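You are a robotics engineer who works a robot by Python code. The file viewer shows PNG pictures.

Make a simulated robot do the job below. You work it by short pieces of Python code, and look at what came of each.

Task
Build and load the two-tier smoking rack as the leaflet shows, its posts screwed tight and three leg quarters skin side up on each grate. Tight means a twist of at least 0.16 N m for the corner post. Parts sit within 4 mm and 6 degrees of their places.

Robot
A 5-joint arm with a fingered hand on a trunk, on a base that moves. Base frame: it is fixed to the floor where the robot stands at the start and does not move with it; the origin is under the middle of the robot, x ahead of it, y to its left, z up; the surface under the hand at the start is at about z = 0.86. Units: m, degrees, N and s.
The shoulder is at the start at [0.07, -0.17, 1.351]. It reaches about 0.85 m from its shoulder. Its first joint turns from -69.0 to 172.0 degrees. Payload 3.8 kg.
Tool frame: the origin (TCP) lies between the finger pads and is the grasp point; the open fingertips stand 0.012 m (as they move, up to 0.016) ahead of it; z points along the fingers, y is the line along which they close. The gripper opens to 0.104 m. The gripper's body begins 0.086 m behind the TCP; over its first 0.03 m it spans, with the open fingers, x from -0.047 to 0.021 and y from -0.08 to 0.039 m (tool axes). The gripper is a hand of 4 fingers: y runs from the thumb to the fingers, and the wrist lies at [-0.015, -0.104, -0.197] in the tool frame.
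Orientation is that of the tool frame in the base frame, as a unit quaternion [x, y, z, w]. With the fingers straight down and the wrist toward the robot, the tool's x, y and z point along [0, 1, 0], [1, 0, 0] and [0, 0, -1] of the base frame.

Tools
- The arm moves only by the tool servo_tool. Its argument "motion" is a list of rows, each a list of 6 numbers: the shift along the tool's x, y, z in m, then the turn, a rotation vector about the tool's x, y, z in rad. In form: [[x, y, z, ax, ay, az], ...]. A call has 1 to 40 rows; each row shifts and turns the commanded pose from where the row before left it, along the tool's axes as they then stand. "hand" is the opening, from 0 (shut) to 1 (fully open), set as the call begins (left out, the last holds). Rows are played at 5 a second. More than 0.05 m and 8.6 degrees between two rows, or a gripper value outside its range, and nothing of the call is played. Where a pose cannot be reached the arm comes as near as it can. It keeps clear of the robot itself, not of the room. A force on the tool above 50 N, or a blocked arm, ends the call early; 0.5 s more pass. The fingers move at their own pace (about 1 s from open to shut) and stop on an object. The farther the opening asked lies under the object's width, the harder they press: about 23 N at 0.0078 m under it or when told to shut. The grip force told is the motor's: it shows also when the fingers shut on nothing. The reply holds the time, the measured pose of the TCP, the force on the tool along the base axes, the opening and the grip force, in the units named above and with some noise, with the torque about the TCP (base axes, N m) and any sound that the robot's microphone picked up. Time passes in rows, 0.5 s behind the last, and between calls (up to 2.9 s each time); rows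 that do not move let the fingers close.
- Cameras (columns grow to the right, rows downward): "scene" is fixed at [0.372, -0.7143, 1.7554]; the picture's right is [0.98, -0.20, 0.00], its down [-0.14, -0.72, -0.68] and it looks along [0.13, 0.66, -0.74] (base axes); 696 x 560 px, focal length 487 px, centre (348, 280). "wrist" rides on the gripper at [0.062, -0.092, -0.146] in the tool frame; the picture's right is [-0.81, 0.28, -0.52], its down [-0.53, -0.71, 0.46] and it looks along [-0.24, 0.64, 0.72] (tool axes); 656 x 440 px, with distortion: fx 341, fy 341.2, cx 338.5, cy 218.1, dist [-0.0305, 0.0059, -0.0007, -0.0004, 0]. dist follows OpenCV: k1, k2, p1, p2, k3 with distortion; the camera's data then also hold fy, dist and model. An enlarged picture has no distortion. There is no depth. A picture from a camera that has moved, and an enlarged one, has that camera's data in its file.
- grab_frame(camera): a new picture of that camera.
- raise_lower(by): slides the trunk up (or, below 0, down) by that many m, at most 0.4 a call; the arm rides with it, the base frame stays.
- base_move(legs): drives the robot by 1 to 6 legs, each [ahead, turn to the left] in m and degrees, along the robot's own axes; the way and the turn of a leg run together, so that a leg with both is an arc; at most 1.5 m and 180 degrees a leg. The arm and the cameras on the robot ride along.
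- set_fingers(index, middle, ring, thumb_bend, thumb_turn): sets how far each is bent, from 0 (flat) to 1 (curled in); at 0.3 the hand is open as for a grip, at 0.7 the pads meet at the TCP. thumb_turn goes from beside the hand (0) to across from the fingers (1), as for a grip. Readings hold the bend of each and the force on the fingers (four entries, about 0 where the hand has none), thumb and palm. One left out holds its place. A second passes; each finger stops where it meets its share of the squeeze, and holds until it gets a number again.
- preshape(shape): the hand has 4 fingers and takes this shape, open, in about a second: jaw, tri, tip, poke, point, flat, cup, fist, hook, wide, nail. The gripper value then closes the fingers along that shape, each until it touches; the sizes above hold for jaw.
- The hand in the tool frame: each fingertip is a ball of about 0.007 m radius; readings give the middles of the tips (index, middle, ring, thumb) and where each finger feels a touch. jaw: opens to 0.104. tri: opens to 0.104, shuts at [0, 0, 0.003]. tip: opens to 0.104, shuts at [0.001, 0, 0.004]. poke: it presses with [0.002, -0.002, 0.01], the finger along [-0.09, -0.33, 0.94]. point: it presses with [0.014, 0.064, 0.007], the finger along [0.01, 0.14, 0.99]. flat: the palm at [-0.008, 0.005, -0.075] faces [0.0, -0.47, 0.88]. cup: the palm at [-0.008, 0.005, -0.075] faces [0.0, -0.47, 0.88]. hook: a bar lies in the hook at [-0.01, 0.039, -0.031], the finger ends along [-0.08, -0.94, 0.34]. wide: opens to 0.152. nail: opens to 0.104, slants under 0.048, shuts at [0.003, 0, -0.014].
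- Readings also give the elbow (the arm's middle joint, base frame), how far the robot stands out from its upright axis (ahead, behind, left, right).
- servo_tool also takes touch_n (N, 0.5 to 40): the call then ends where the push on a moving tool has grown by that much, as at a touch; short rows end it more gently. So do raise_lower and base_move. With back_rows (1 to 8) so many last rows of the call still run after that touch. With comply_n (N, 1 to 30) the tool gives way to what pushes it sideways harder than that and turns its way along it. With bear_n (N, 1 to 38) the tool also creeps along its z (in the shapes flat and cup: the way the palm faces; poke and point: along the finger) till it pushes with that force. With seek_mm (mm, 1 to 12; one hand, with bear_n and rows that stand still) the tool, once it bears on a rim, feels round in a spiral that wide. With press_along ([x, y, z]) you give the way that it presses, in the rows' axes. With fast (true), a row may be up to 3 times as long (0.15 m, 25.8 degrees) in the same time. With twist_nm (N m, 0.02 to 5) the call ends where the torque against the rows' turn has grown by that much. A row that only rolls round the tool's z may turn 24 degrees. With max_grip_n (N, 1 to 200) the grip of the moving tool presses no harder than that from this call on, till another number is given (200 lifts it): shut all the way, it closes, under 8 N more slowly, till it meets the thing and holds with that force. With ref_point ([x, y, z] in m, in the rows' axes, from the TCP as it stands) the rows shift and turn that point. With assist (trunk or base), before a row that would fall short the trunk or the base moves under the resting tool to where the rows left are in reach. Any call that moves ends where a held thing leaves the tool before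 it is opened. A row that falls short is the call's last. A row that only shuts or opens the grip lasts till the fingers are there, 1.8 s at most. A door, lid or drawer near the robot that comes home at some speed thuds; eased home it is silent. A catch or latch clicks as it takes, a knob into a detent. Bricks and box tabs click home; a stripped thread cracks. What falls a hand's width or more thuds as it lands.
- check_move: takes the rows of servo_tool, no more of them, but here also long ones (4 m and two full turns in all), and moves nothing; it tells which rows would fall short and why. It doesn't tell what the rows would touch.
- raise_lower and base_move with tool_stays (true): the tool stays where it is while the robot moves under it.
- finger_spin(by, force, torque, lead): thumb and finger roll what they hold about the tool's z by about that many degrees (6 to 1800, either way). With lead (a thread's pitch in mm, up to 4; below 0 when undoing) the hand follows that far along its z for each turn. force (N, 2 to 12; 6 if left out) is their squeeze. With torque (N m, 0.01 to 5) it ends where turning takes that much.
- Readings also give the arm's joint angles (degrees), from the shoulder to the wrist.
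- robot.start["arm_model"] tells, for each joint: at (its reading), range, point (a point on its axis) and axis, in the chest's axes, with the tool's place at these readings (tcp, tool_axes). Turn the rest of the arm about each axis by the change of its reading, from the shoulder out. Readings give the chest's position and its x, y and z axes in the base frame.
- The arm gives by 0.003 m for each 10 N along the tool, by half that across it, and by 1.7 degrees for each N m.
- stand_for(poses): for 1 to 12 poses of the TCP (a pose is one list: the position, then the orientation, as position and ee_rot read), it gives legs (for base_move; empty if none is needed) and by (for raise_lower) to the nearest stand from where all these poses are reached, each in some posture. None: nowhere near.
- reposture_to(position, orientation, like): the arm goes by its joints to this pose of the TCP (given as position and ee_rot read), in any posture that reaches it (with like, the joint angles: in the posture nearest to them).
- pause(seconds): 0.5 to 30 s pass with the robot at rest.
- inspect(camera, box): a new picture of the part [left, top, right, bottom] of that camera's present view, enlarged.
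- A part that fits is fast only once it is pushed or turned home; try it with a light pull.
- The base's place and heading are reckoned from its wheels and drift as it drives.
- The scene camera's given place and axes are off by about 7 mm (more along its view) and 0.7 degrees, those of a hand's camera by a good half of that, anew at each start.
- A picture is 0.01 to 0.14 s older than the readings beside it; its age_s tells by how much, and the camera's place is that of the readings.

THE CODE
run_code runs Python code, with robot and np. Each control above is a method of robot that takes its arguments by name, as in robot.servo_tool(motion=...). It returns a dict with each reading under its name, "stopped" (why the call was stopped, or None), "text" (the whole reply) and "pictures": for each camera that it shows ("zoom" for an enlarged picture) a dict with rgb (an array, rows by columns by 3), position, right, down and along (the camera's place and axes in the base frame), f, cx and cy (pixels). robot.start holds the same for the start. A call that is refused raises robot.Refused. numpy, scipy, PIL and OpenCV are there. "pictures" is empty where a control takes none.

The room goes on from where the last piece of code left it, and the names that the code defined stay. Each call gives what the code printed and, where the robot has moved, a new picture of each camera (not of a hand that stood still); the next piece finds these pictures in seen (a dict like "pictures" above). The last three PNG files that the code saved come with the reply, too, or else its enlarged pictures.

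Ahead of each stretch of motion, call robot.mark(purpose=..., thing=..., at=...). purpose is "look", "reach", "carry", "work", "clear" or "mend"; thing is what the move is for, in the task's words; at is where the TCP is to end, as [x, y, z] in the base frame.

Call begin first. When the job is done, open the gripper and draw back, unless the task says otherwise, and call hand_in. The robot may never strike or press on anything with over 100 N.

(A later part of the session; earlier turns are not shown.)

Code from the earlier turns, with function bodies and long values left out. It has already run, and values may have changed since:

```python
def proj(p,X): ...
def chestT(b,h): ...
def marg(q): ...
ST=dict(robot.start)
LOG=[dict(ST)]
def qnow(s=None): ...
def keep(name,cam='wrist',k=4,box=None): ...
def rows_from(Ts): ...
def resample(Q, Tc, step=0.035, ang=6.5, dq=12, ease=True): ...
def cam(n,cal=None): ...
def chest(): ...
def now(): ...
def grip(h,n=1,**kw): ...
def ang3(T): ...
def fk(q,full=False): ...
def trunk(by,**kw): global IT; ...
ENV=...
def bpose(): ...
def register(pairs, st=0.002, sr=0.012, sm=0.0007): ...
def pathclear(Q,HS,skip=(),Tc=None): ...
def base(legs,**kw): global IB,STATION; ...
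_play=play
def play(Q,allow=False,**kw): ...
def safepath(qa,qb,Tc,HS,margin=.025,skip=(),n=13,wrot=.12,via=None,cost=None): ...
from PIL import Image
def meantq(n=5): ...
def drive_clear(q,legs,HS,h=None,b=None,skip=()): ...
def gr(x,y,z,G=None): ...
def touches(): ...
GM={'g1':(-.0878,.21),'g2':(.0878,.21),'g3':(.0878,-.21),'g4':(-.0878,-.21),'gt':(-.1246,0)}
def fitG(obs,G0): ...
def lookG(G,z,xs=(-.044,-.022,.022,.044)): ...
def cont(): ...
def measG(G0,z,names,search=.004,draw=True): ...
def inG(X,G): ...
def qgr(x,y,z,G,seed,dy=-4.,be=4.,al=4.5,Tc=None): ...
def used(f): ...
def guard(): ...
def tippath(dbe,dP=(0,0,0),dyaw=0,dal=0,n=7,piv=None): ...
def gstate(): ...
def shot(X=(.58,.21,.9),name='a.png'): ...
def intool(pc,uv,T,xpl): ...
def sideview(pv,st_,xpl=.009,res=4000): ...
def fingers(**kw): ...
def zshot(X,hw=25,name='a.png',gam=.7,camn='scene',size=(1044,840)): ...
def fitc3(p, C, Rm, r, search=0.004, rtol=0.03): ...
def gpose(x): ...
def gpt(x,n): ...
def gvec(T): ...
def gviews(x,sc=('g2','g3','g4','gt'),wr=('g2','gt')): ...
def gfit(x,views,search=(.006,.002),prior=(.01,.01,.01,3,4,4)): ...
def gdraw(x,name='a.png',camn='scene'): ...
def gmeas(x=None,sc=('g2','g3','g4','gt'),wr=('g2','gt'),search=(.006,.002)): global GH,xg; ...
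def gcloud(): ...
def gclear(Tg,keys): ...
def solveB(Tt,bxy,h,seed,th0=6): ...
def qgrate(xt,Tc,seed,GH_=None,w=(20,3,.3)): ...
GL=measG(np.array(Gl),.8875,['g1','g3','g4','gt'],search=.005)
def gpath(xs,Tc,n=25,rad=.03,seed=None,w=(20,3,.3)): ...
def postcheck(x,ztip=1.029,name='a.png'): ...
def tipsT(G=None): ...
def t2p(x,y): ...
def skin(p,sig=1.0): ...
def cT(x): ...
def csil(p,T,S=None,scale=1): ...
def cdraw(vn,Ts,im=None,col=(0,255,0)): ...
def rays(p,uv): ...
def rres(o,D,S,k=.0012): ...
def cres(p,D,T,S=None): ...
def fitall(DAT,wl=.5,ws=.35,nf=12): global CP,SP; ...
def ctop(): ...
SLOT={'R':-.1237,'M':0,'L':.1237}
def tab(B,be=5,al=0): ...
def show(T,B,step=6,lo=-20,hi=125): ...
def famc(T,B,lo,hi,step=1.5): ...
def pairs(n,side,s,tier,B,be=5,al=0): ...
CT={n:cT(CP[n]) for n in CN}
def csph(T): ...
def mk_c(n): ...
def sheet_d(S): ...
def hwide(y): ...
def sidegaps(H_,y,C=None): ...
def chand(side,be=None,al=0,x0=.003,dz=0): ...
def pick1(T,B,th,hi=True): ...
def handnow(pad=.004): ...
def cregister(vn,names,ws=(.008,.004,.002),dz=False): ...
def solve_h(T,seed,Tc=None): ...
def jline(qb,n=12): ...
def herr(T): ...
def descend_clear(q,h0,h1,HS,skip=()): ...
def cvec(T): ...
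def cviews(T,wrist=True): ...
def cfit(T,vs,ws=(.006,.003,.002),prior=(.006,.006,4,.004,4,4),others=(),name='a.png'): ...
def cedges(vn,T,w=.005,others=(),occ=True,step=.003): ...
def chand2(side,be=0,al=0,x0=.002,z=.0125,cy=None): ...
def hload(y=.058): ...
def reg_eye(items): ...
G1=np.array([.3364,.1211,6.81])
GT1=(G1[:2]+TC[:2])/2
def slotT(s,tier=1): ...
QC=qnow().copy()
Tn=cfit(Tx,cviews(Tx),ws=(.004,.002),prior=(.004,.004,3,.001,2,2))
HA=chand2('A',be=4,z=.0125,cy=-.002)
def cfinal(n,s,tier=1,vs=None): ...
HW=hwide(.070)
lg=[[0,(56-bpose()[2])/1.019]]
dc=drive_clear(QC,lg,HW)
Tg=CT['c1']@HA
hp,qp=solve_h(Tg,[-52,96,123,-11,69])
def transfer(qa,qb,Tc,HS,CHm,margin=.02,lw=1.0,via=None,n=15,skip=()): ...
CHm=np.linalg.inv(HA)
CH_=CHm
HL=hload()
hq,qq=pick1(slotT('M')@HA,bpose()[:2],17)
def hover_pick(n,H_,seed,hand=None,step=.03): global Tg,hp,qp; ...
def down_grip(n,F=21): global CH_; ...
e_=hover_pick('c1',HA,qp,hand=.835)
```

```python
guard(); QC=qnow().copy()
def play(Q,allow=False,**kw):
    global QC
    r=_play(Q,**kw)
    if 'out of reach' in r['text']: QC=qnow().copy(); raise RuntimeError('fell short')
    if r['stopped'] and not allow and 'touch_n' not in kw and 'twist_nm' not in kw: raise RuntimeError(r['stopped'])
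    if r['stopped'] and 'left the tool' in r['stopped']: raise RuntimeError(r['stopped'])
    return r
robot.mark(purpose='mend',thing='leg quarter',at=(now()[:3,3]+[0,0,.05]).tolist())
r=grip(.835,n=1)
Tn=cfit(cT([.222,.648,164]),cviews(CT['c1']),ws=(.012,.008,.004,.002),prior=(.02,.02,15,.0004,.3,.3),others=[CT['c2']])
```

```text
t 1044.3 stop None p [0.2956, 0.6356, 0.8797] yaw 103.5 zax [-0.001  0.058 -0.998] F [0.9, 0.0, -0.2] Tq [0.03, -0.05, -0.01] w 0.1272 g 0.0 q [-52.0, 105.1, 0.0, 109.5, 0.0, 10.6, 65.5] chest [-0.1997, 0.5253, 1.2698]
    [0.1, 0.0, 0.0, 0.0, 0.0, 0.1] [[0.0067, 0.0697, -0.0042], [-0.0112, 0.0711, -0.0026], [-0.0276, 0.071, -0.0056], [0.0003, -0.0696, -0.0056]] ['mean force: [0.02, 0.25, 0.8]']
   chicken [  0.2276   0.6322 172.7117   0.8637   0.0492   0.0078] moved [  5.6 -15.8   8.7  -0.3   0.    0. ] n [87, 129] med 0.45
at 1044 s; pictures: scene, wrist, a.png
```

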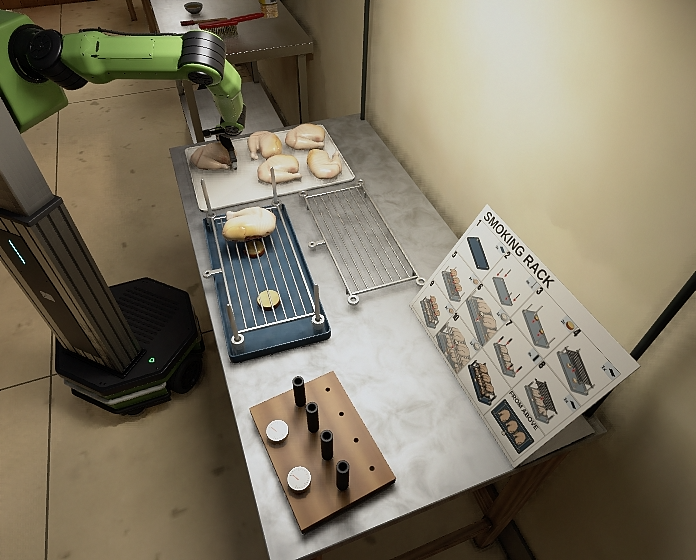

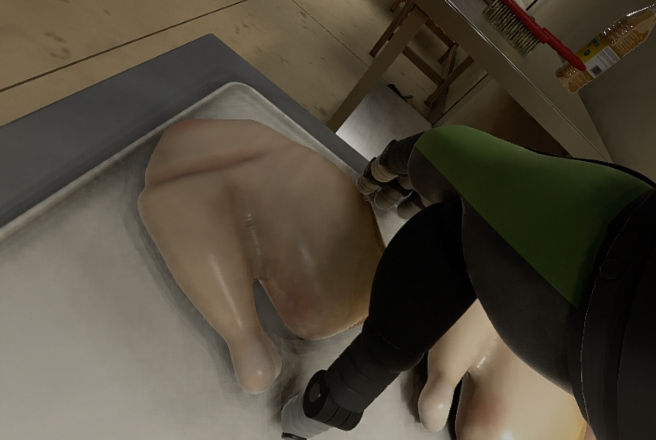

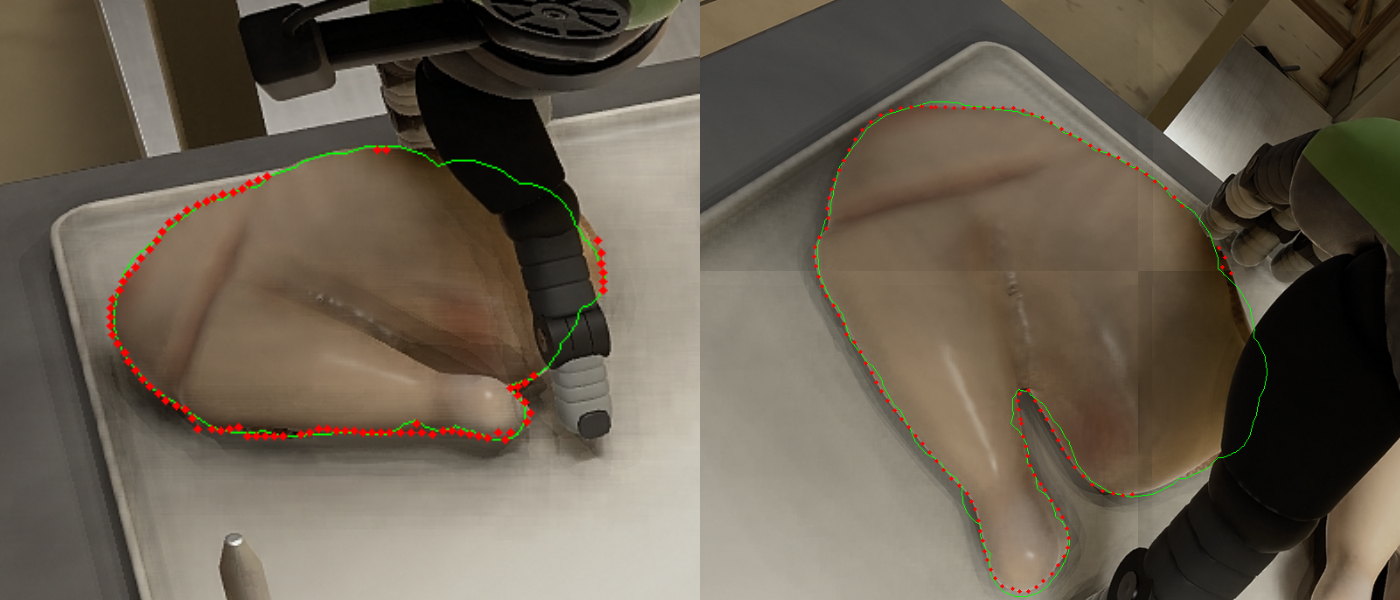

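```python
guard(); CT['c1']=Tn; QC=qnow().copy()
Tg=CT['c1']@HA; hp,qp=solve_h(Tg,[-52,96,123,-11,69]); print(hp,qp,marg(qp),chest()[2,3])
Tc=chest()
for st_ in(.03,.015):
    Qr=resample(jline(qp,20),Tc,st_,st_*200); print(len(Qr),robot.check_move(motion=rows_from([Tc@fk(q) for q in Qr]))['text'][:300])
for q in jline(qp,6):
    T,pts=fk(q,True); print(q.round(0),T[:3,3].round(3),'elbow',pts[2].round(3),'wrist',pts[3].round(3))
print(LOG[-5]['text'])
```

```text
1.287416125532404 [-52.2377  90.4629 125.8401 -18.1789  68.9099] 13.762340563070211 1.2697
6 every row is in reach
fingertips at the last pose, as now bent (base frame): [[0.244, 0.693, 0.87], [0.261, 0.691, 0.869], [0.278, 0.689, 0.872], [0.23, 0.554, 0.862]]
10 every row is in reach
fingertips at the last pose, as now bent (base frame): [[0.244, 0.693, 0.87], [0.261, 0.691, 0.869], [0.278, 0.689, 0.872], [0.23, 0.554, 0.862]]
[-52. 105. 110.  11.  66.] [ 0.381 -0.337 -0.389] elbow [ 0.158 -0.497  0.031] wrist [ 0.315 -0.433 -0.198]
[-52. 102. 113.   5.  66.] [ 0.373 -0.329 -0.395] elbow [ 0.145 -0.501  0.021] wrist [ 0.299 -0.421 -0.205]
[-52.  99. 116.  -1.  67.] [ 0.364 -0.322 -0.401] elbow [ 0.131 -0.504  0.01 ] wrist [ 0.283 -0.408 -0.211]
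[-52.  96. 119.  -7.  68.] [ 0.356 -0.314 -0.404] elbow [ 0.118 -0.507 -0.   ] wrist [ 0.268 -0.395 -0.215]
[-52.  93. 123. -12.  68.] [ 0.347 -0.307 -0.406] elbow [ 0.104 -0.508 -0.011] wrist [ 0.254 -0.381 -0.217]
[-52.  90. 126. -18.  69.] [ 0.338 -0.299 -0.407] elbow [ 0.09  -0.509 -0.022] wrist [ 0.241 -0.367 -0.218]
clock: 1037.2
position: [0.2955, 0.6365, 0.9817]
ee_rot: [-0.116, 0.993, 0.03, 0.003]
force: [-0.1, -0.8, -0.3]
wrist_torque: [0.05, -0.01, 0.0]
width: 0.1271
grasp_force: 0.1
shape: wide
bend: [0.24, 0.24, 0.23, 0.0, 1.0]
finger forces: [0.0, 0.0, 0.1, 0.0, 0.0, 0.1]
fingertips: [[0.0063, 0.0709, -0.0036], [-0.0109, 0.0702, -0.0031], [-0.0275, 0.0707, -0.0073], [-0.0006, -0.0712, -0.0048]]
joint angles: [-52.1, 105.0, 0.0, 109.7, 0.0, 10.3, 65.4]
elbow: [0.2963, 0.3596, 1.4008]
out of reach, approached as far as the arm can: row 7 (row 7: the arm can't take that pose from this posture; short by 0.02 m and 6.0 degrees)
joints allow a turn about the tool's z of: [0.0, 0.0]
trunk travel left (down, up): [-0.824, 0.116]
robot x, y, heading: [-0.1995, 0.5294, 54.1]
stands out: [0.459, 0.272, 0.309, 0.568]
chest position: [-0.2002, 0.5261, 1.3725]
chest axes: [[0.5874, 0.8093, -0.0004], [-0.8093, 0.5874, 0.0003], [0.0005, 0.0001, 1.0]]
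at 1044 s; pictures: scene, wrist
```

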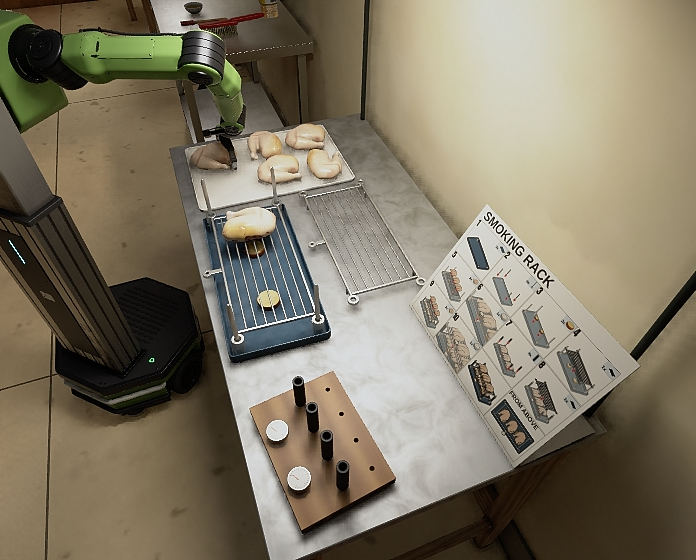

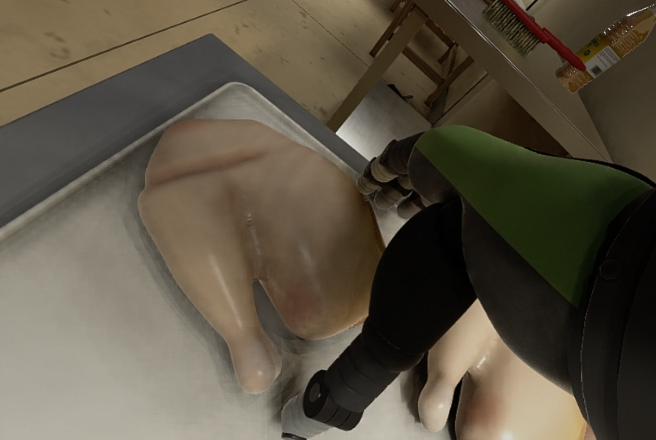

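```python
guard()
robot.mark(purpose='mend',thing='leg quarter',at=Tg[:3,3].tolist())
r=trunk(hp+.055-chest()[2,3])
e_=hover_pick('c1',HA,qp,step=.02)*1e3
assert abs(e_[0])<5 and abs(e_[1])<3.5 and np.abs(herr(Tg)[1]).max()<2
down_grip('c1')
zshot(now()[:3,3],40,'a.png'); zshot((now()@[0,-.03,0,1])[:3],120,'b.png',camn='wrist',gam=.5)
```

```text
t 1045.7 stop None p [0.2953, 0.6345, 0.951] yaw 103.5 zax [-0.001  0.056 -0.998] F [-0.4, -1.0, 0.4] Tq [0.01, 0.0, -0.02] w 0.1268 g 0.0 q [-52.2, 105.1, 0.0, 109.6, 0.0, 10.5, 65.4] chest [-0.1995, 0.5245, 1.3413]
   trunk []
   h 1.287 [-52.  90. 126. -18.  69.] (0.0338, 'c1') (0.0752, 'c2')
t 1047.3 stop None p [0.2391, 0.6213, 0.9328] yaw 81.4 zax [ 0.011  0.063 -0.998] F [0.5, -0.6, -0.2] Tq [0.0, -0.03, -0.01] w 0.1268 g 0.0 q [-52.4, 90.4, 0.0, 126.1, 0.0, -18.7, 68.9] chest [-0.1997, 0.5247, 1.3412]
   rows 6 now [0.218  0.634  0.9334] err [-0.7  1.5 -0.7 -3.8  1.6 -3.4] []
   err in hand axes [ 0.7 -1.4 -0.1] (array([-0.9, -1.3, 53.2]), array([-0.2, -0.2, -0.1]))
t 1051.3 stop None p [0.2403, 0.6242, 0.8809] yaw 81.5 zax [ 0.011  0.061 -0.998] F [0.2, 0.5, -0.4] Tq [0.01, -0.01, 0.02] w 0.1268 g 0.0 q [-52.4, 90.7, 0.0, 126.1, 0.0, -18.6, 69.1] chest [-0.1994, 0.5262, 1.2879]
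   trunk []
   (array([-0.8, -0.7,  0.4]), array([-0.1, -0.3, -0. ])) None
t 1052.7 stop None p [0.2391, 0.6231, 0.8817] yaw 81.7 zax [ 0.011  0.067 -0.998] F [0.4, 0.3, 3.2] Tq [-0.03, 0.03, 0.05] w 0.0947 g 20.5 q [-52.4, 90.8, 0.0, 126.2, 0.0, -18.6, 69.2] chest [-0.1999, 0.5259, 1.288]
    [12.7, 8.9, 2.5, 0.1, 24.5, 0.1] [[0.0056, 0.0568, 0.0034], [-0.011, 0.0548, 0.0037], [-0.028, 0.0567, 0.0], [-0.0002, -0.0553, 0.0027]] ['mean force: [0.16, 0.13, 1.59]', 'touch: [[0.0051, 0.0481, -0.0128], [-0.0116, 0.0521, 0.0017], [-0.0279, 0.0521, 0.0009], [0.0002, -0.0482, -0.0072]]']
   ff [12.7, 8.9, 2.5, 0.1, 24.5, 0.1] bend [0.32, 0.33, 0.32, 0.34, 0.97] cont [[-0.5, -8.7, -16.2], [-0.6, -2.7, -2.0], [0.1, -4.6, 0.9], [0.4, 7.1, -9.9]] F [0.16, 0.13, 1.59] Tq [-0.03, 0.03, 0.05] ang [82.7  3.7 -0. ]
   tips [[16.1, -58.5, 17.7], [-0.5, -56.5, 17.3], [-17.5, -58.2, 21.1], [10.3, 53.4, 11.1]]
at 1053 s; pictures: scene, wrist, a.png, b.png
```

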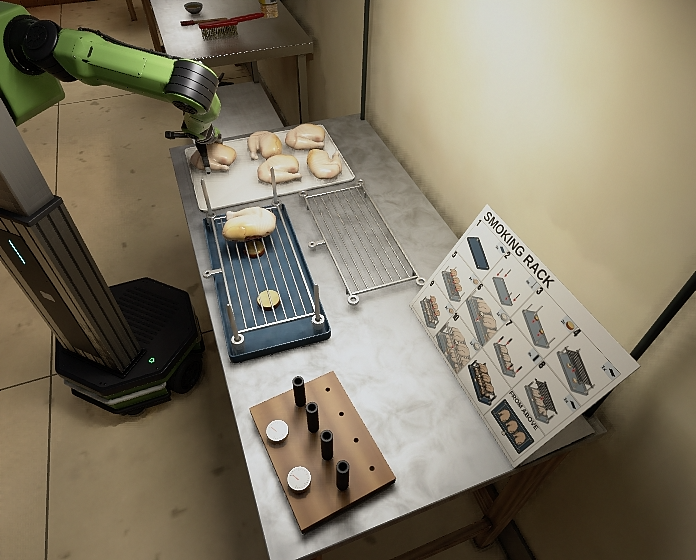

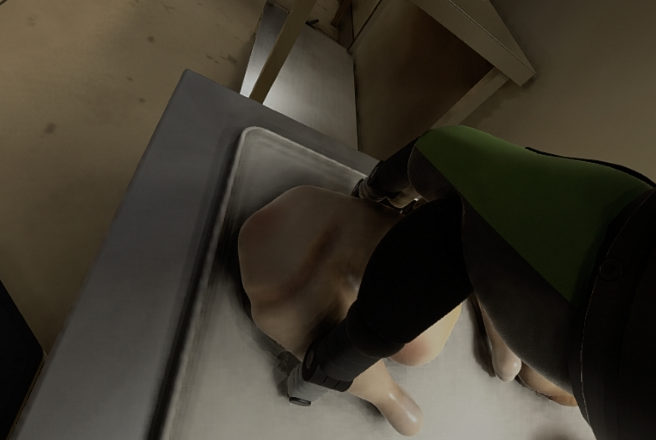

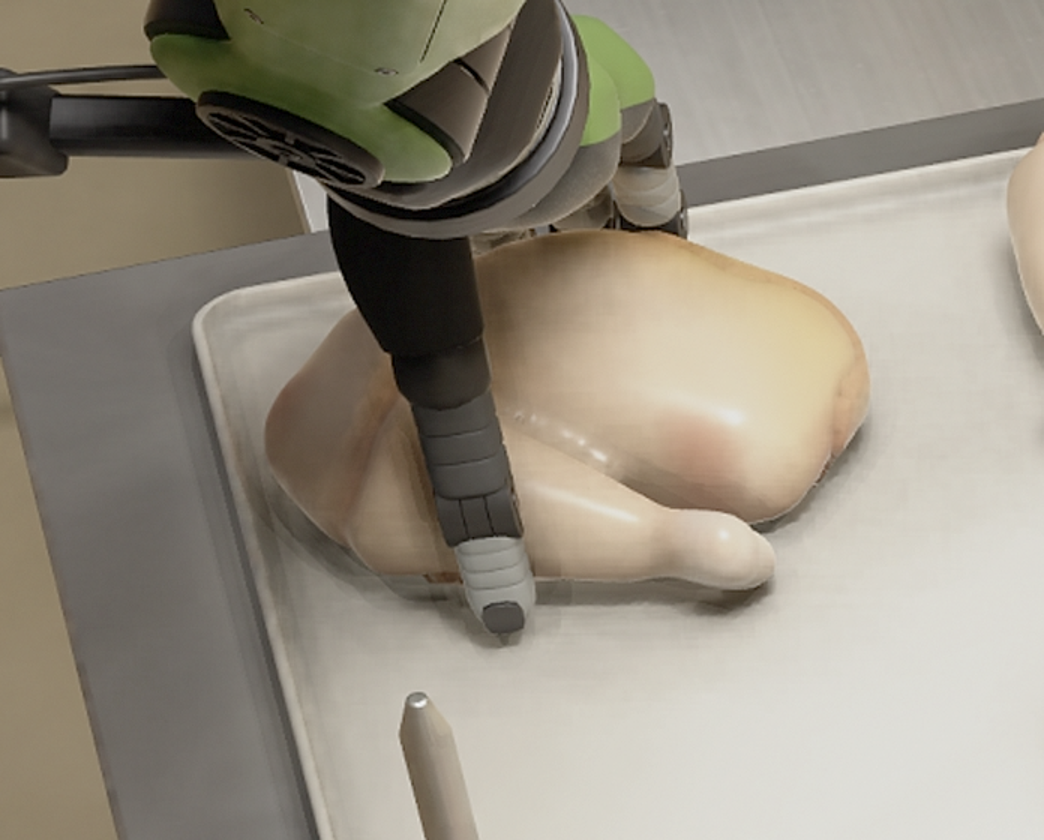

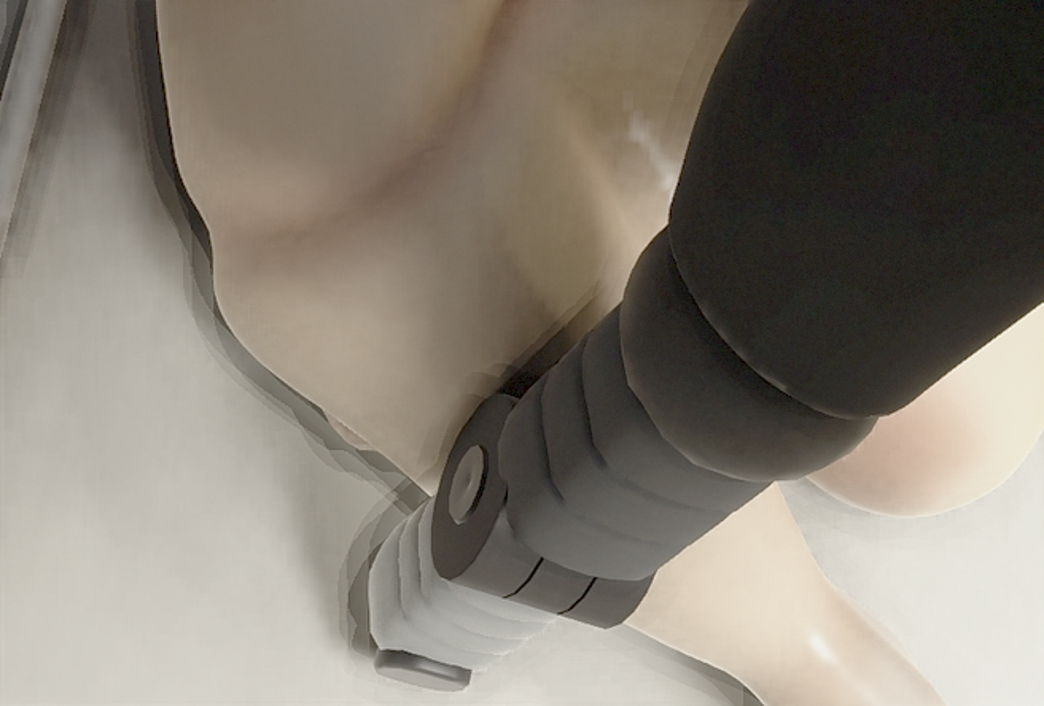

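```python
guard()
def testlift(n,s,tier=1):
    global CH_,Tn
    robot.mark(purpose='carry',thing='leg quarter',at=(slotT(s,tier)@np.linalg.inv(CH_))[:3,3].tolist())
    r=trunk(.010,touch_n=30); print(r['stopped']); gstate(); m_=meantq(1); gstate()
    Tn=now()@CH_; Tn=cfit(Tn,cviews(Tn),ws=(.006,.004,.002),prior=(.003,.003,3,.003,4,4),others=[CT[k] for k in CT if k!=n]); return m_
m_=testlift('c1','M')
```

```text
t 1054.1 stop None p [0.2403, 0.6222, 0.8896] yaw 81.5 zax [ 0.009  0.063 -0.998] F [0.0, -0.1, -5.1] Tq [0.0, 0.07, 0.0] w 0.0947 g 20.6 q [-52.5, 90.6, 0.0, 126.0, 0.0, -18.5, 69.0] chest [-0.2007, 0.5258, 1.2993]
   trunk ['touch: [[0.0052, 0.0484, -0.0115], [-0.0118, 0.052, 0.0009], [-0.0265, 0.0521, 0.0004], [0.0016, -0.048, -0.0071]]']
None
   ff [12.4, 9.5, 2.4, 0.0, 24.0, 0.1] bend [0.33, 0.33, 0.32, 0.34, 0.97] cont [[-0.7, -7.6, -14.8], [-0.5, -2.4, -2.9], [1.5, -4.6, 0.4], [0.9, 6.6, -10.6]] F [0.16, 0.13, 1.59] Tq [0.0, 0.07, 0.0] ang [82.7  3.7 -0.1]
1054.6 [-0.5  -0.8  -3.4   0.02  0.01  0.02] [0. 0. 0. 0. 0. 0.] ['mean force: [0.09, -0.2, -4.24]', 'touch: [[0.0048, 0.0482, -0.0122], [-0.012, 0.0513, 0.0021], [-0.0271, 0.051, 0.0015], [0.0013, -0.0488, -0.0065]]']
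   ff [15.0, 8.7, 2.5, 0.0, 26.0, 0.0] bend [0.3, 0.33, 0.33, 0.34, 0.97] cont [[-1.2, -9.8, -14.8], [-1.2, -3.4, -2.9], [1.0, -3.8, 1.4], [1.3, 6.6, -8.5]] F [0.09, -0.2, -4.24] Tq [0.02, 0.01, 0.02] ang [82.7  3.7  0. ]
   chicken [  0.2282   0.6286 172.2698   0.8715   0.6288   0.5676] moved [ 1.  -2.6 -0.4 -2.6  0.6  0.5] n [89, 62] med 0.46
at 1055 s; pictures: scene, wrist, a.png
```

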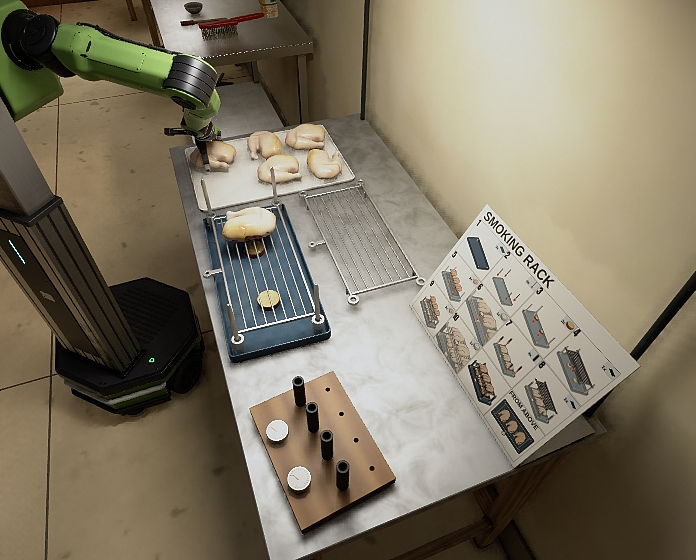

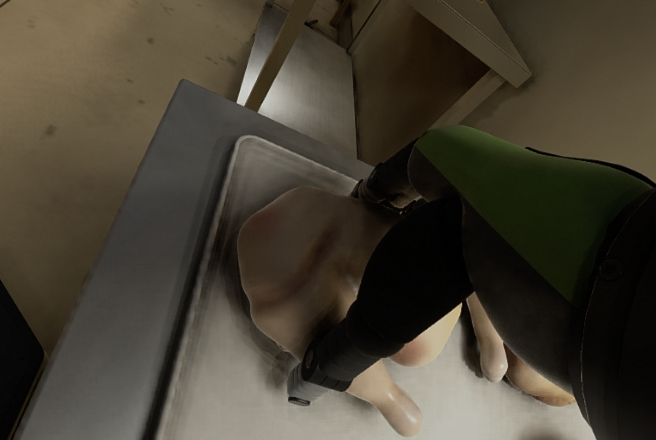

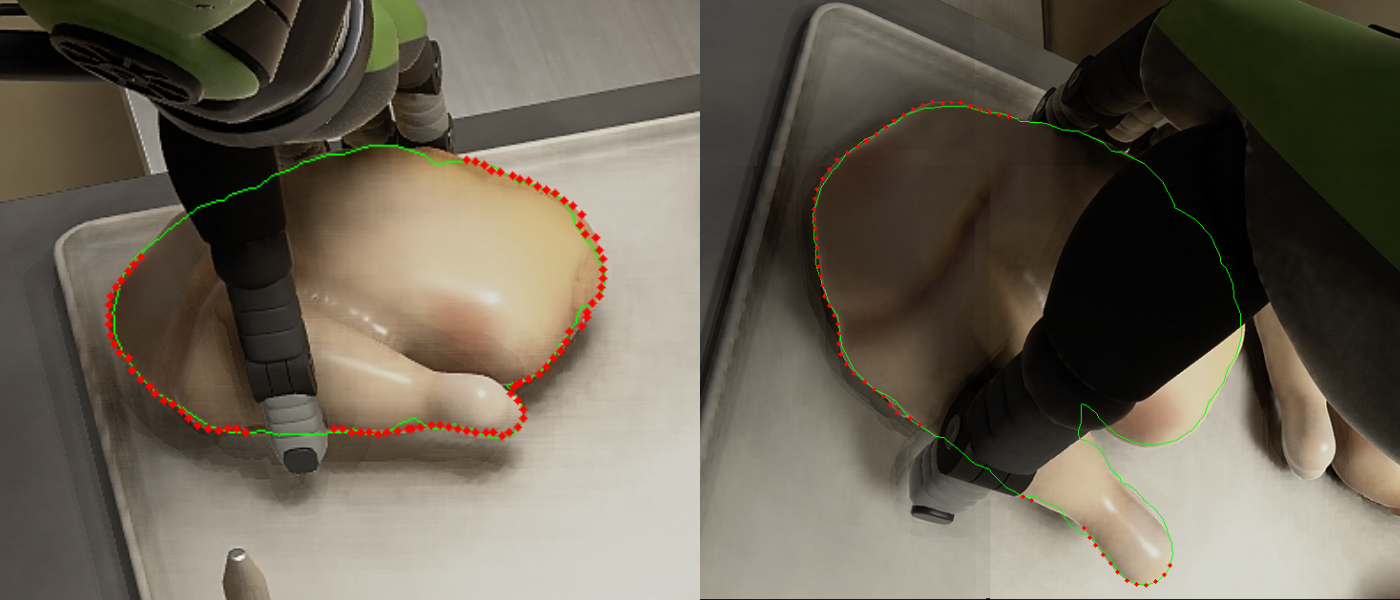

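```python
import inspect as _i
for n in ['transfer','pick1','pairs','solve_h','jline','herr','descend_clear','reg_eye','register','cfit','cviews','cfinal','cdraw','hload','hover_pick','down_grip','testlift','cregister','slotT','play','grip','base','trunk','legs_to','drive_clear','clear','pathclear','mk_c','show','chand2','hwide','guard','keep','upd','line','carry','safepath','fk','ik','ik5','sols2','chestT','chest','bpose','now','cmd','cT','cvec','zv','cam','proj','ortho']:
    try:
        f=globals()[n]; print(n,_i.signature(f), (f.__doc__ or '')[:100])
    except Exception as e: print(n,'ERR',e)
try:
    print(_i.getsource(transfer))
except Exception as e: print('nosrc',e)
print(bpose(),qnow(),QC)
print(list(ENV.keys()))
```

```text
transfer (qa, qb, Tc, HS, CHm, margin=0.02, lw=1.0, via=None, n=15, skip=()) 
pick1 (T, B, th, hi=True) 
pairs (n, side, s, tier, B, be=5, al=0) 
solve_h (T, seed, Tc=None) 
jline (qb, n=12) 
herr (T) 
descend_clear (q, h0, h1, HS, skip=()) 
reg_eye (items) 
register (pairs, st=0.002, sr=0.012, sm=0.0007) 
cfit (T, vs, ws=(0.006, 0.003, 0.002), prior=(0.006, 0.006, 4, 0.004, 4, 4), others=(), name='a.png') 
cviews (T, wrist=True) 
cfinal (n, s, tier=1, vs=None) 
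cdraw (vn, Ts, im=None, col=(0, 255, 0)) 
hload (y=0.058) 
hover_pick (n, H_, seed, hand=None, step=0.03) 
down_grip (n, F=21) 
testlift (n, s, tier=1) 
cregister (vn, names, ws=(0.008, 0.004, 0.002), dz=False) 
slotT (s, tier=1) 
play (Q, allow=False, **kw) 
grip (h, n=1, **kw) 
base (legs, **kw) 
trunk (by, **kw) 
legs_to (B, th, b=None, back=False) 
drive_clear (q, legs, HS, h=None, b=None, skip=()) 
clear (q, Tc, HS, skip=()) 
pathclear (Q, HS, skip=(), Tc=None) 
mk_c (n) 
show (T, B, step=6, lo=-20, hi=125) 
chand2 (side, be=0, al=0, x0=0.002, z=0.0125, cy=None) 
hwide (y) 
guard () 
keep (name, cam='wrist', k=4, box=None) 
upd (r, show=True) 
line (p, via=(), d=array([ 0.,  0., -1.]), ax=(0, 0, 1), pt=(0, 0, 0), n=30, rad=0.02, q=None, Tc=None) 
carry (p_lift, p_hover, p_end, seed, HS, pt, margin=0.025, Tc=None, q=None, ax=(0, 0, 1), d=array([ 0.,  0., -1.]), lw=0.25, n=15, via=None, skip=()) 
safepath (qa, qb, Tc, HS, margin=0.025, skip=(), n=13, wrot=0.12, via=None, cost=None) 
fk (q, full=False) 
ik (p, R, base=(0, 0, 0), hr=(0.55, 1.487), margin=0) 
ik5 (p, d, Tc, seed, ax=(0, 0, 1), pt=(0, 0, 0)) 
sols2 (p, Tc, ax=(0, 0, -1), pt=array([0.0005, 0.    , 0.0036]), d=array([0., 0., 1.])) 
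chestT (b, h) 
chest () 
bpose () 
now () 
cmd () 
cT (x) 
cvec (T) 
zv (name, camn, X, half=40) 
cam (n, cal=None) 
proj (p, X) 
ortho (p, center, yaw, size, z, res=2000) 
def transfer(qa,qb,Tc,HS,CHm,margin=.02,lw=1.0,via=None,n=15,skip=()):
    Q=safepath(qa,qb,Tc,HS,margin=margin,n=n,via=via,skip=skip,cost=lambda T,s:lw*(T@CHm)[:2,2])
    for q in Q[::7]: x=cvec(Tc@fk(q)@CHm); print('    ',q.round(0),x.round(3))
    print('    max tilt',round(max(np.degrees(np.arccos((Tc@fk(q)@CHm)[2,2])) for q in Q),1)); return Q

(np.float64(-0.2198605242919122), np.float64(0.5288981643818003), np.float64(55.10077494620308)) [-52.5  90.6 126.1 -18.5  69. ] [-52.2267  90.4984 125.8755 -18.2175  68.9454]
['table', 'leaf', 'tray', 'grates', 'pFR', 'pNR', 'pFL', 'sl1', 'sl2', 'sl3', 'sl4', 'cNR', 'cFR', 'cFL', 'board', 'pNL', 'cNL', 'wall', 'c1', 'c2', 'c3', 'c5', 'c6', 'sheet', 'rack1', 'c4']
at 1055 s; pictures: none, as the robot has not moved
```

```python
guard()
inv=np.linalg.inv
CH_=inv(now())@Tn
print(cvec(Tn).round(4), cvec(slotT('M')).round(4), SLOT, GT1)
ENV.pop('c1',None)
HL=hload()
B=np.array(bpose()[:2])
Tp=slotT('M')@inv(CH_)
print('place TCP',Tp[:3,3].round(4),ang3(Tp))
for th in (13,15,17,19,21,25):
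    try:
        h,q=pick1(Tp,B,th); print(th,round(h,3),np.round(q),marg(q))
    except Exception as e: print(th,e)
print(chest()[2,3], now()[:3,3])
```

```text
[  0.2282   0.6286 172.2698   0.8715   0.6288   0.5676] [0.3364 0.1216 6.8276 0.9173 0.     0.    ] {'R': -0.1237, 'M': 0, 'L': 0.1237} [0.336  0.1215]
place TCP [0.3484 0.1192 0.9374] (np.float64(-82.76916069702641), np.float64(4.273546385941858), np.float64(0.6462167017656724))
13 list index out of range
15 1.312 [  15.   43.   89. -105.   86.] 10.242821380644713
17 1.362 [ 10.  42.  84. -97.  91.] 17.6634178310846
19 1.401 [  8.  42.  78. -91.  94.] 23.70449683642775
21 1.433 [  6.  41.  73. -86.  97.] 29.05752050897469
25 1.485 [  4.  41.  62. -76. 101.] 38.70224528943041
1.2993 [0.217  0.6342 0.8914]
at 1055 s; pictures: none, as the robot has not moved
```

```python
hb,qb=pick1(Tp,B,16.5); print(hb,qb)
Tc=chest().copy(); Tc[2,3]=1.485
Q=transfer(qnow().copy(),np.array(qb),Tc,HL,CH_,margin=.03)
print(drive_clear(qb,[[0,(16.5-55.1)/1.019]],HL,h=1.485))
```

```text
1.3512155976733113 [ 11.2995  42.2578  84.971  -99.0159  89.7583]
   path clearance (0.1008, 'c5') margin 14
     [-52.  91. 126. -18.  69.] [  0.228   0.629 172.27    1.057   0.629   0.568]
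     [-50.  76. 127. -33.  73.] [  0.245   0.602 149.752   1.038   0.062   0.016]
     [-44.  63. 127. -49.  76.] [  0.263   0.578 127.744   1.023  -0.122  -0.101]
     [-35.  52. 124. -65.  78.] [  0.29    0.567 106.931   1.014   0.031  -0.255]
     [-23.  45. 118. -79.  81.] [ 0.327  0.567 88.095  1.011  0.025 -0.098]
     [-10.  42. 109. -89.  85.] [ 0.373  0.571 71.725  1.017  0.002  0.036]
     [  1.  41.  97. -95.  87.] [ 0.423  0.569 57.79   1.032 -0.001 -0.136]
     [ 11.  42.  85. -99.  90.] [ 0.469  0.558 45.438  1.051 -0.002  0.022]
    max tilt 0.8
((0.0215, 'pFL'), array([-0.22 ,  0.529, 16.501]))
at 1055 s; pictures: none, as the robot has not moved
```

```python
guard()
robot.mark(purpose='carry',thing='leg quarter',at=Tp[:3,3].tolist())
r=trunk(1.485-chest()[2,3]); gstate()
QC=QC
Q[0]=QC
r=play(Q,step=.02,ang=5,hold=1,free=False); gstate()
print(qnow(),cvec(now()@CH_).round(4))
Tn=cfit(now()@CH_,cviews(now()@CH_),ws=(.008,.004,.002),prior=(.005,.005,4,.005,5,5))
```

```text
t 1057.2 stop None p [0.2405, 0.6212, 1.076] yaw 81.5 zax [ 0.009  0.063 -0.998] F [-0.4, -0.2, -3.9] Tq [-0.01, 0.05, 0.04] w 0.0962 g 21.3 q [-52.5, 90.3, 0.0, 125.9, 0.0, -18.4, 68.8] chest [-0.1994, 0.5258, 1.4858]
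   trunk ['touch: [[0.0049, 0.0471, -0.0112], [-0.0106, 0.0502, 0.0017], [-0.0272, 0.0503, 0.0016], [-0.0001, -0.0501, -0.0069]]']
   ff [16.3, 7.7, 2.5, 0.1, 25.2, 0.0] bend [0.31, 0.34, 0.33, 0.34, 0.98] cont [[-1.5, -10.6, -14.0], [0.8, -3.5, -3.6], [0.9, -4.2, 2.1], [0.3, 7.0, -8.3]] F [0.09, -0.2, -4.24] Tq [-0.01, 0.05, 0.04] ang [82.6  3.8 -0. ]
t 1063.9 stop None p [0.4989, 0.5451, 1.0695] yaw -45.0 zax [ 0.062 -0.046 -0.997] F [-0.1, 1.0, -3.2] Tq [0.03, -0.01, 0.01] w 0.0947 g 20.6 q [10.7, 42.5, 0.0, 85.7, 0.0, -99.2, 90.1] chest [-0.1997, 0.5257, 1.485]
   rows 28 now [0.4784 0.5615 1.0722] err [ 2.2 -0.3  0.3  5.8 -1.5  1. ] ['touch: [[0.0049, 0.0473, -0.0121], [-0.0112, 0.0508, 0.0018], [-0.0281, 0.0508, 0.0035], [0.0009, -0.0488, -0.0058]]']
   ff [9.1, 10.5, 3.1, 0.0, 21.7, 0.0] bend [0.32, 0.33, 0.33, 0.34, 0.97] cont [[-1.0, -9.0, -15.0], [0.1, -4.1, -2.3], [0.0, -4.9, 2.6], [0.2, 6.8, -8.8]] F [0.09, -0.2, -4.24] Tq [0.03, -0.01, 0.01] ang [-44.1   4.6   0.7]
[ 10.7  42.5  85.7 -99.2  90.1] [ 0.4677  0.5558 45.4968  1.052  -0.0837 -0.3059]
   chicken [ 0.4698  0.5574 45.1176  1.0495 -2.8555  0.3322] moved [ 2.1  1.6 -0.4 -2.5 -2.8  0.6] n [65, 60] med 0.53
at 1064 s; pictures: scene, wrist, a.png
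```

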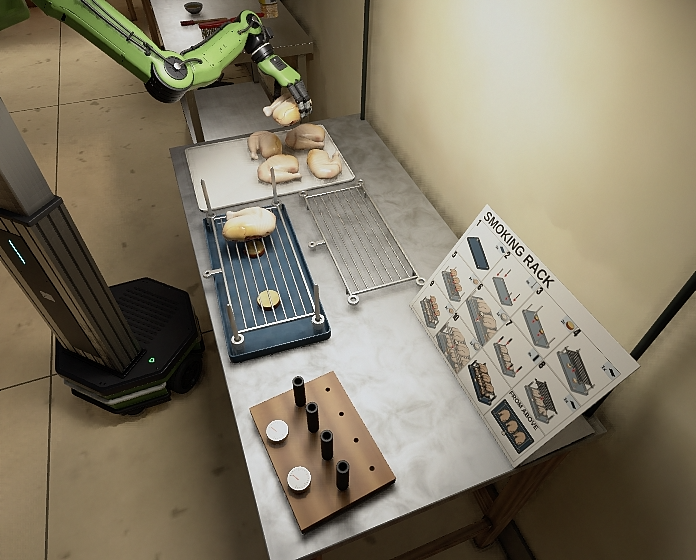

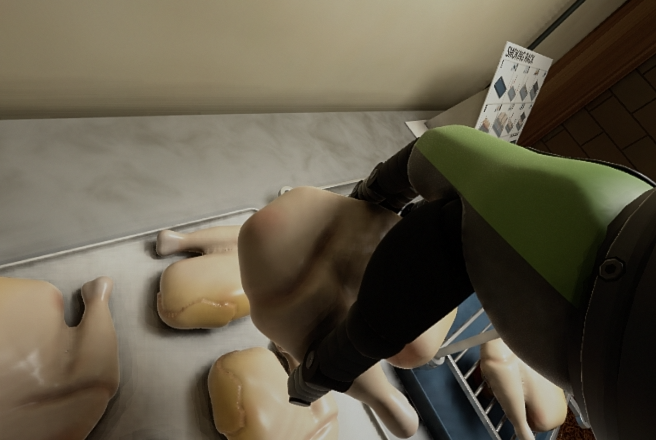

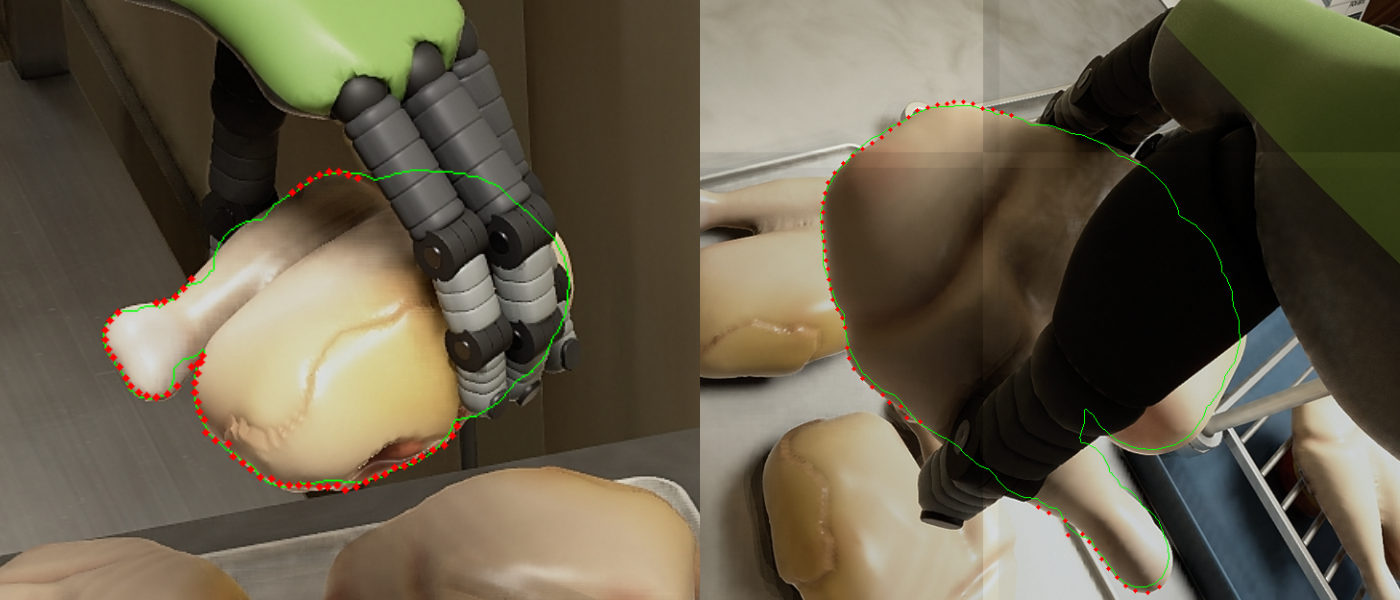

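```python
guard()
CH_=inv(now())@Tn; HL=hload(.05)
legs=[[0,float((16.5-bpose()[2])/1.019)]]
dc=drive_clear(qnow(),legs,HL); print(dc)
assert dc[0][0]>.012
r=base(legs); gstate()
print(cvec(now()@CH_).round(4))
print(GM.keys())
```

```text
((0.0181, 'pFL'), array([-0.22 ,  0.529, 16.5  ]))
t 1066.4 stop None p [0.3727, 0.1219, 1.0709] yaw -82.3 zax [ 0.023 -0.073 -0.997] F [-0.4, 0.6, -4.2] Tq [0.07, -0.05, -0.02] w 0.0953 g 21.2 q [10.9, 42.4, 0.0, 85.6, 0.0, -99.5, 90.3] chest [-0.1989, 0.5238, 1.4844]
   base [-0.2187  0.5272 17.6872] ['touch: [[0.005, 0.0474, -0.0121], [-0.0109, 0.0507, 0.0015], [-0.0267, 0.0511, 0.0032], [0.0004, -0.0488, -0.0056]]']
   ff [8.5, 9.3, 3.2, 0.0, 21.2, 0.0] bend [0.33, 0.33, 0.33, 0.34, 0.98] cont [[-0.5, -7.5, -15.1], [0.1, -4.5, -3.4], [1.4, -4.6, 2.3], [0.0, 6.2, -9.3]] F [0.09, -0.2, -4.24] Tq [0.07, -0.05, -0.02] ang [-81.9   4.4   0.7]
[ 0.3461  0.1318  7.2995  1.049  -2.8603  0.4952]
dict_keys(['g1', 'g2', 'g3', 'g4', 'gt'])
at 1066 s; pictures: scene, wrist
```

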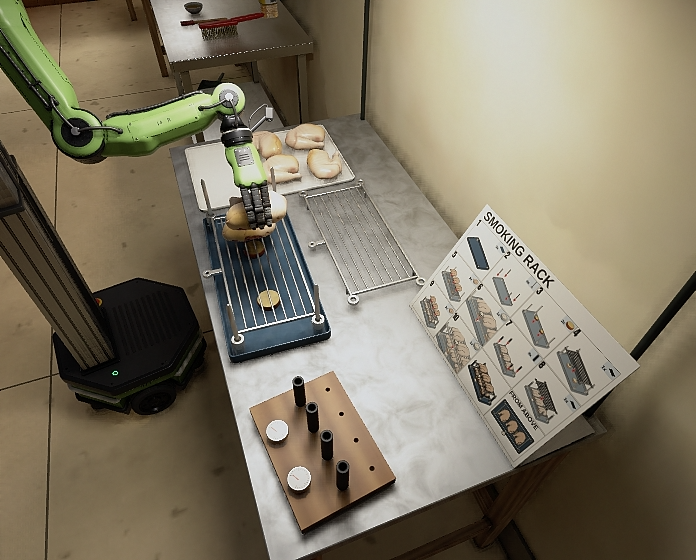

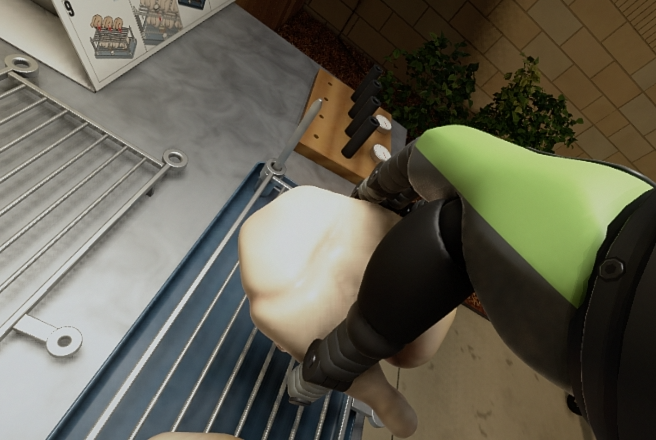

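```python
print(GM)
for G,z in((G1,.9165),(GL,.8875)):
    for n in GM:
        X=gr(*GM[n],z,G); print(n,X.round(3),proj(cam('cw') if 0 else cam(keep('tmp','wrist',1) and 'tmp'),X).round(0))
```

```text
{'g1': (-0.0878, 0.21), 'g2': (0.0878, 0.21), 'g3': (0.0878, -0.21), 'g4': (-0.0878, -0.21), 'gt': (-0.1246, 0)}
g1 [0.224 0.319 0.916] [[263. 843.]]
g2 [0.399 0.34  0.916] [[-134.  777.]]
g3 [ 0.448 -0.077  0.916] [[285. 175.]]
g4 [ 0.274 -0.098  0.916] [[395. 248.]]
gt [0.213 0.106 0.916] [[391. 424.]]
g1 [0.479 0.403 0.888] [[-684. 1005.]]
g2 [0.653 0.429 0.888] [[-2452.  1032.]]
g3 [0.714 0.013 0.888] [[20. 69.]]
g4 [ 0.54  -0.012  0.888] [[182. 167.]]
gt [0.473 0.19  0.888] [[ 66. 353.]]
at 1066 s; pictures: 1575_zoom.png, 1576_zoom.png, 1577_zoom.png
```

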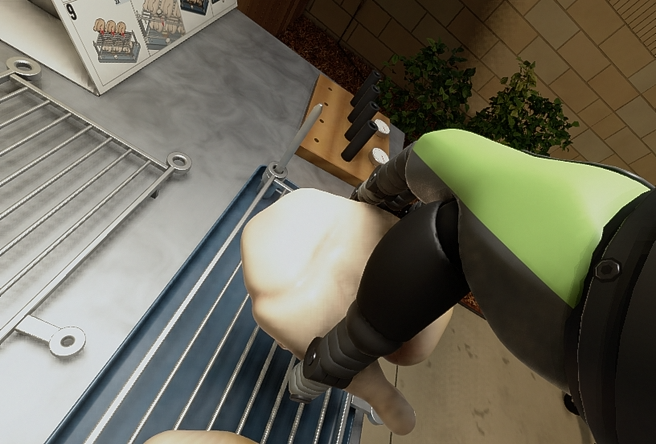

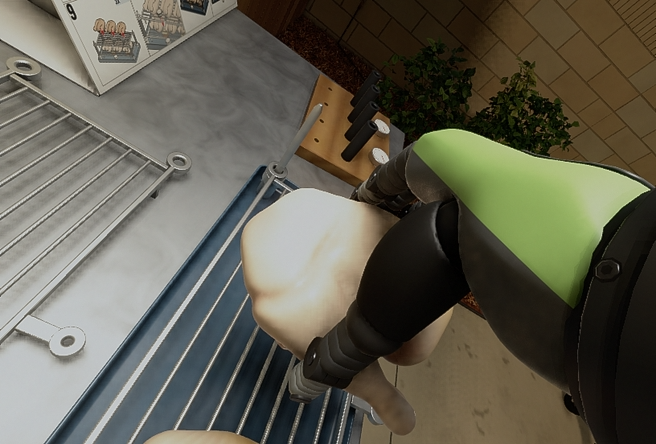

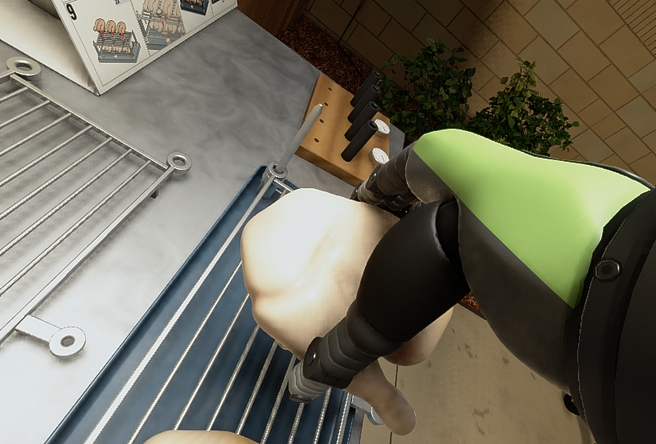

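```python
prs=reg_eye([('gt',GL,.8875),('g4',GL,.8875),('g3',GL,.8875),('g3',G1,.9165)])
```

```text
gt [-2.7 -1.   0. ]
   g4 [-3.8 -1.3  0. ]
   g3 [-2.8 -2.7  0. ]
   g3 [-4.7  0.6  0. ]
at 1066 s; pictures: t.png
```

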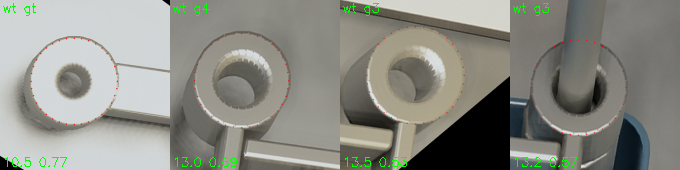

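```python
register(prs)
Tn=cfit(now()@CH_,cviews(now()@CH_),ws=(.006,.004,.002),prior=(.004,.004,3,.003,3,3),others=[CT['c4']])
CH_=inv(now())@Tn
Tp=slotT('M')@inv(CH_); print(Tp[:3,3],ang3(Tp),ang3(now()))
h_,q_=solve_h(Tp,qnow()); print(h_,q_.round(1),marg(q_),qnow(),QC)
```

```text
registered [ 0.74 -2.96  0.31] res [array([-0.2, -0.2]), array([-0.1, -0.1]), array([ 0.8, -0.6]), array([-0.7,  1.3])] base [-0.218   0.5243 18.001 ]
   chicken [ 0.3481  0.1329  7.3951  1.0504 -2.1104 -1.2024] moved [-0.9  0.9 -0.2  1.4  0.7 -1.7] n [63, 51] med 0.4
[0.3474 0.1181 0.9381] (np.float64(-82.01002185627331), np.float64(3.1753650391560764), np.float64(-1.3568460482584568)) (np.float64(-81.60317070552875), np.float64(4.4173595678606405), np.float64(0.734979200642675))
1.3929766495955456 [  9.8  40.9  79.1 -94.   90.4] 20.950965120319765 [ 10.9  42.4  85.6 -99.5  90.3] [ 11.2995  42.2578  84.971  -99.0159  89.7583]
at 1066 s; pictures: a.png
```

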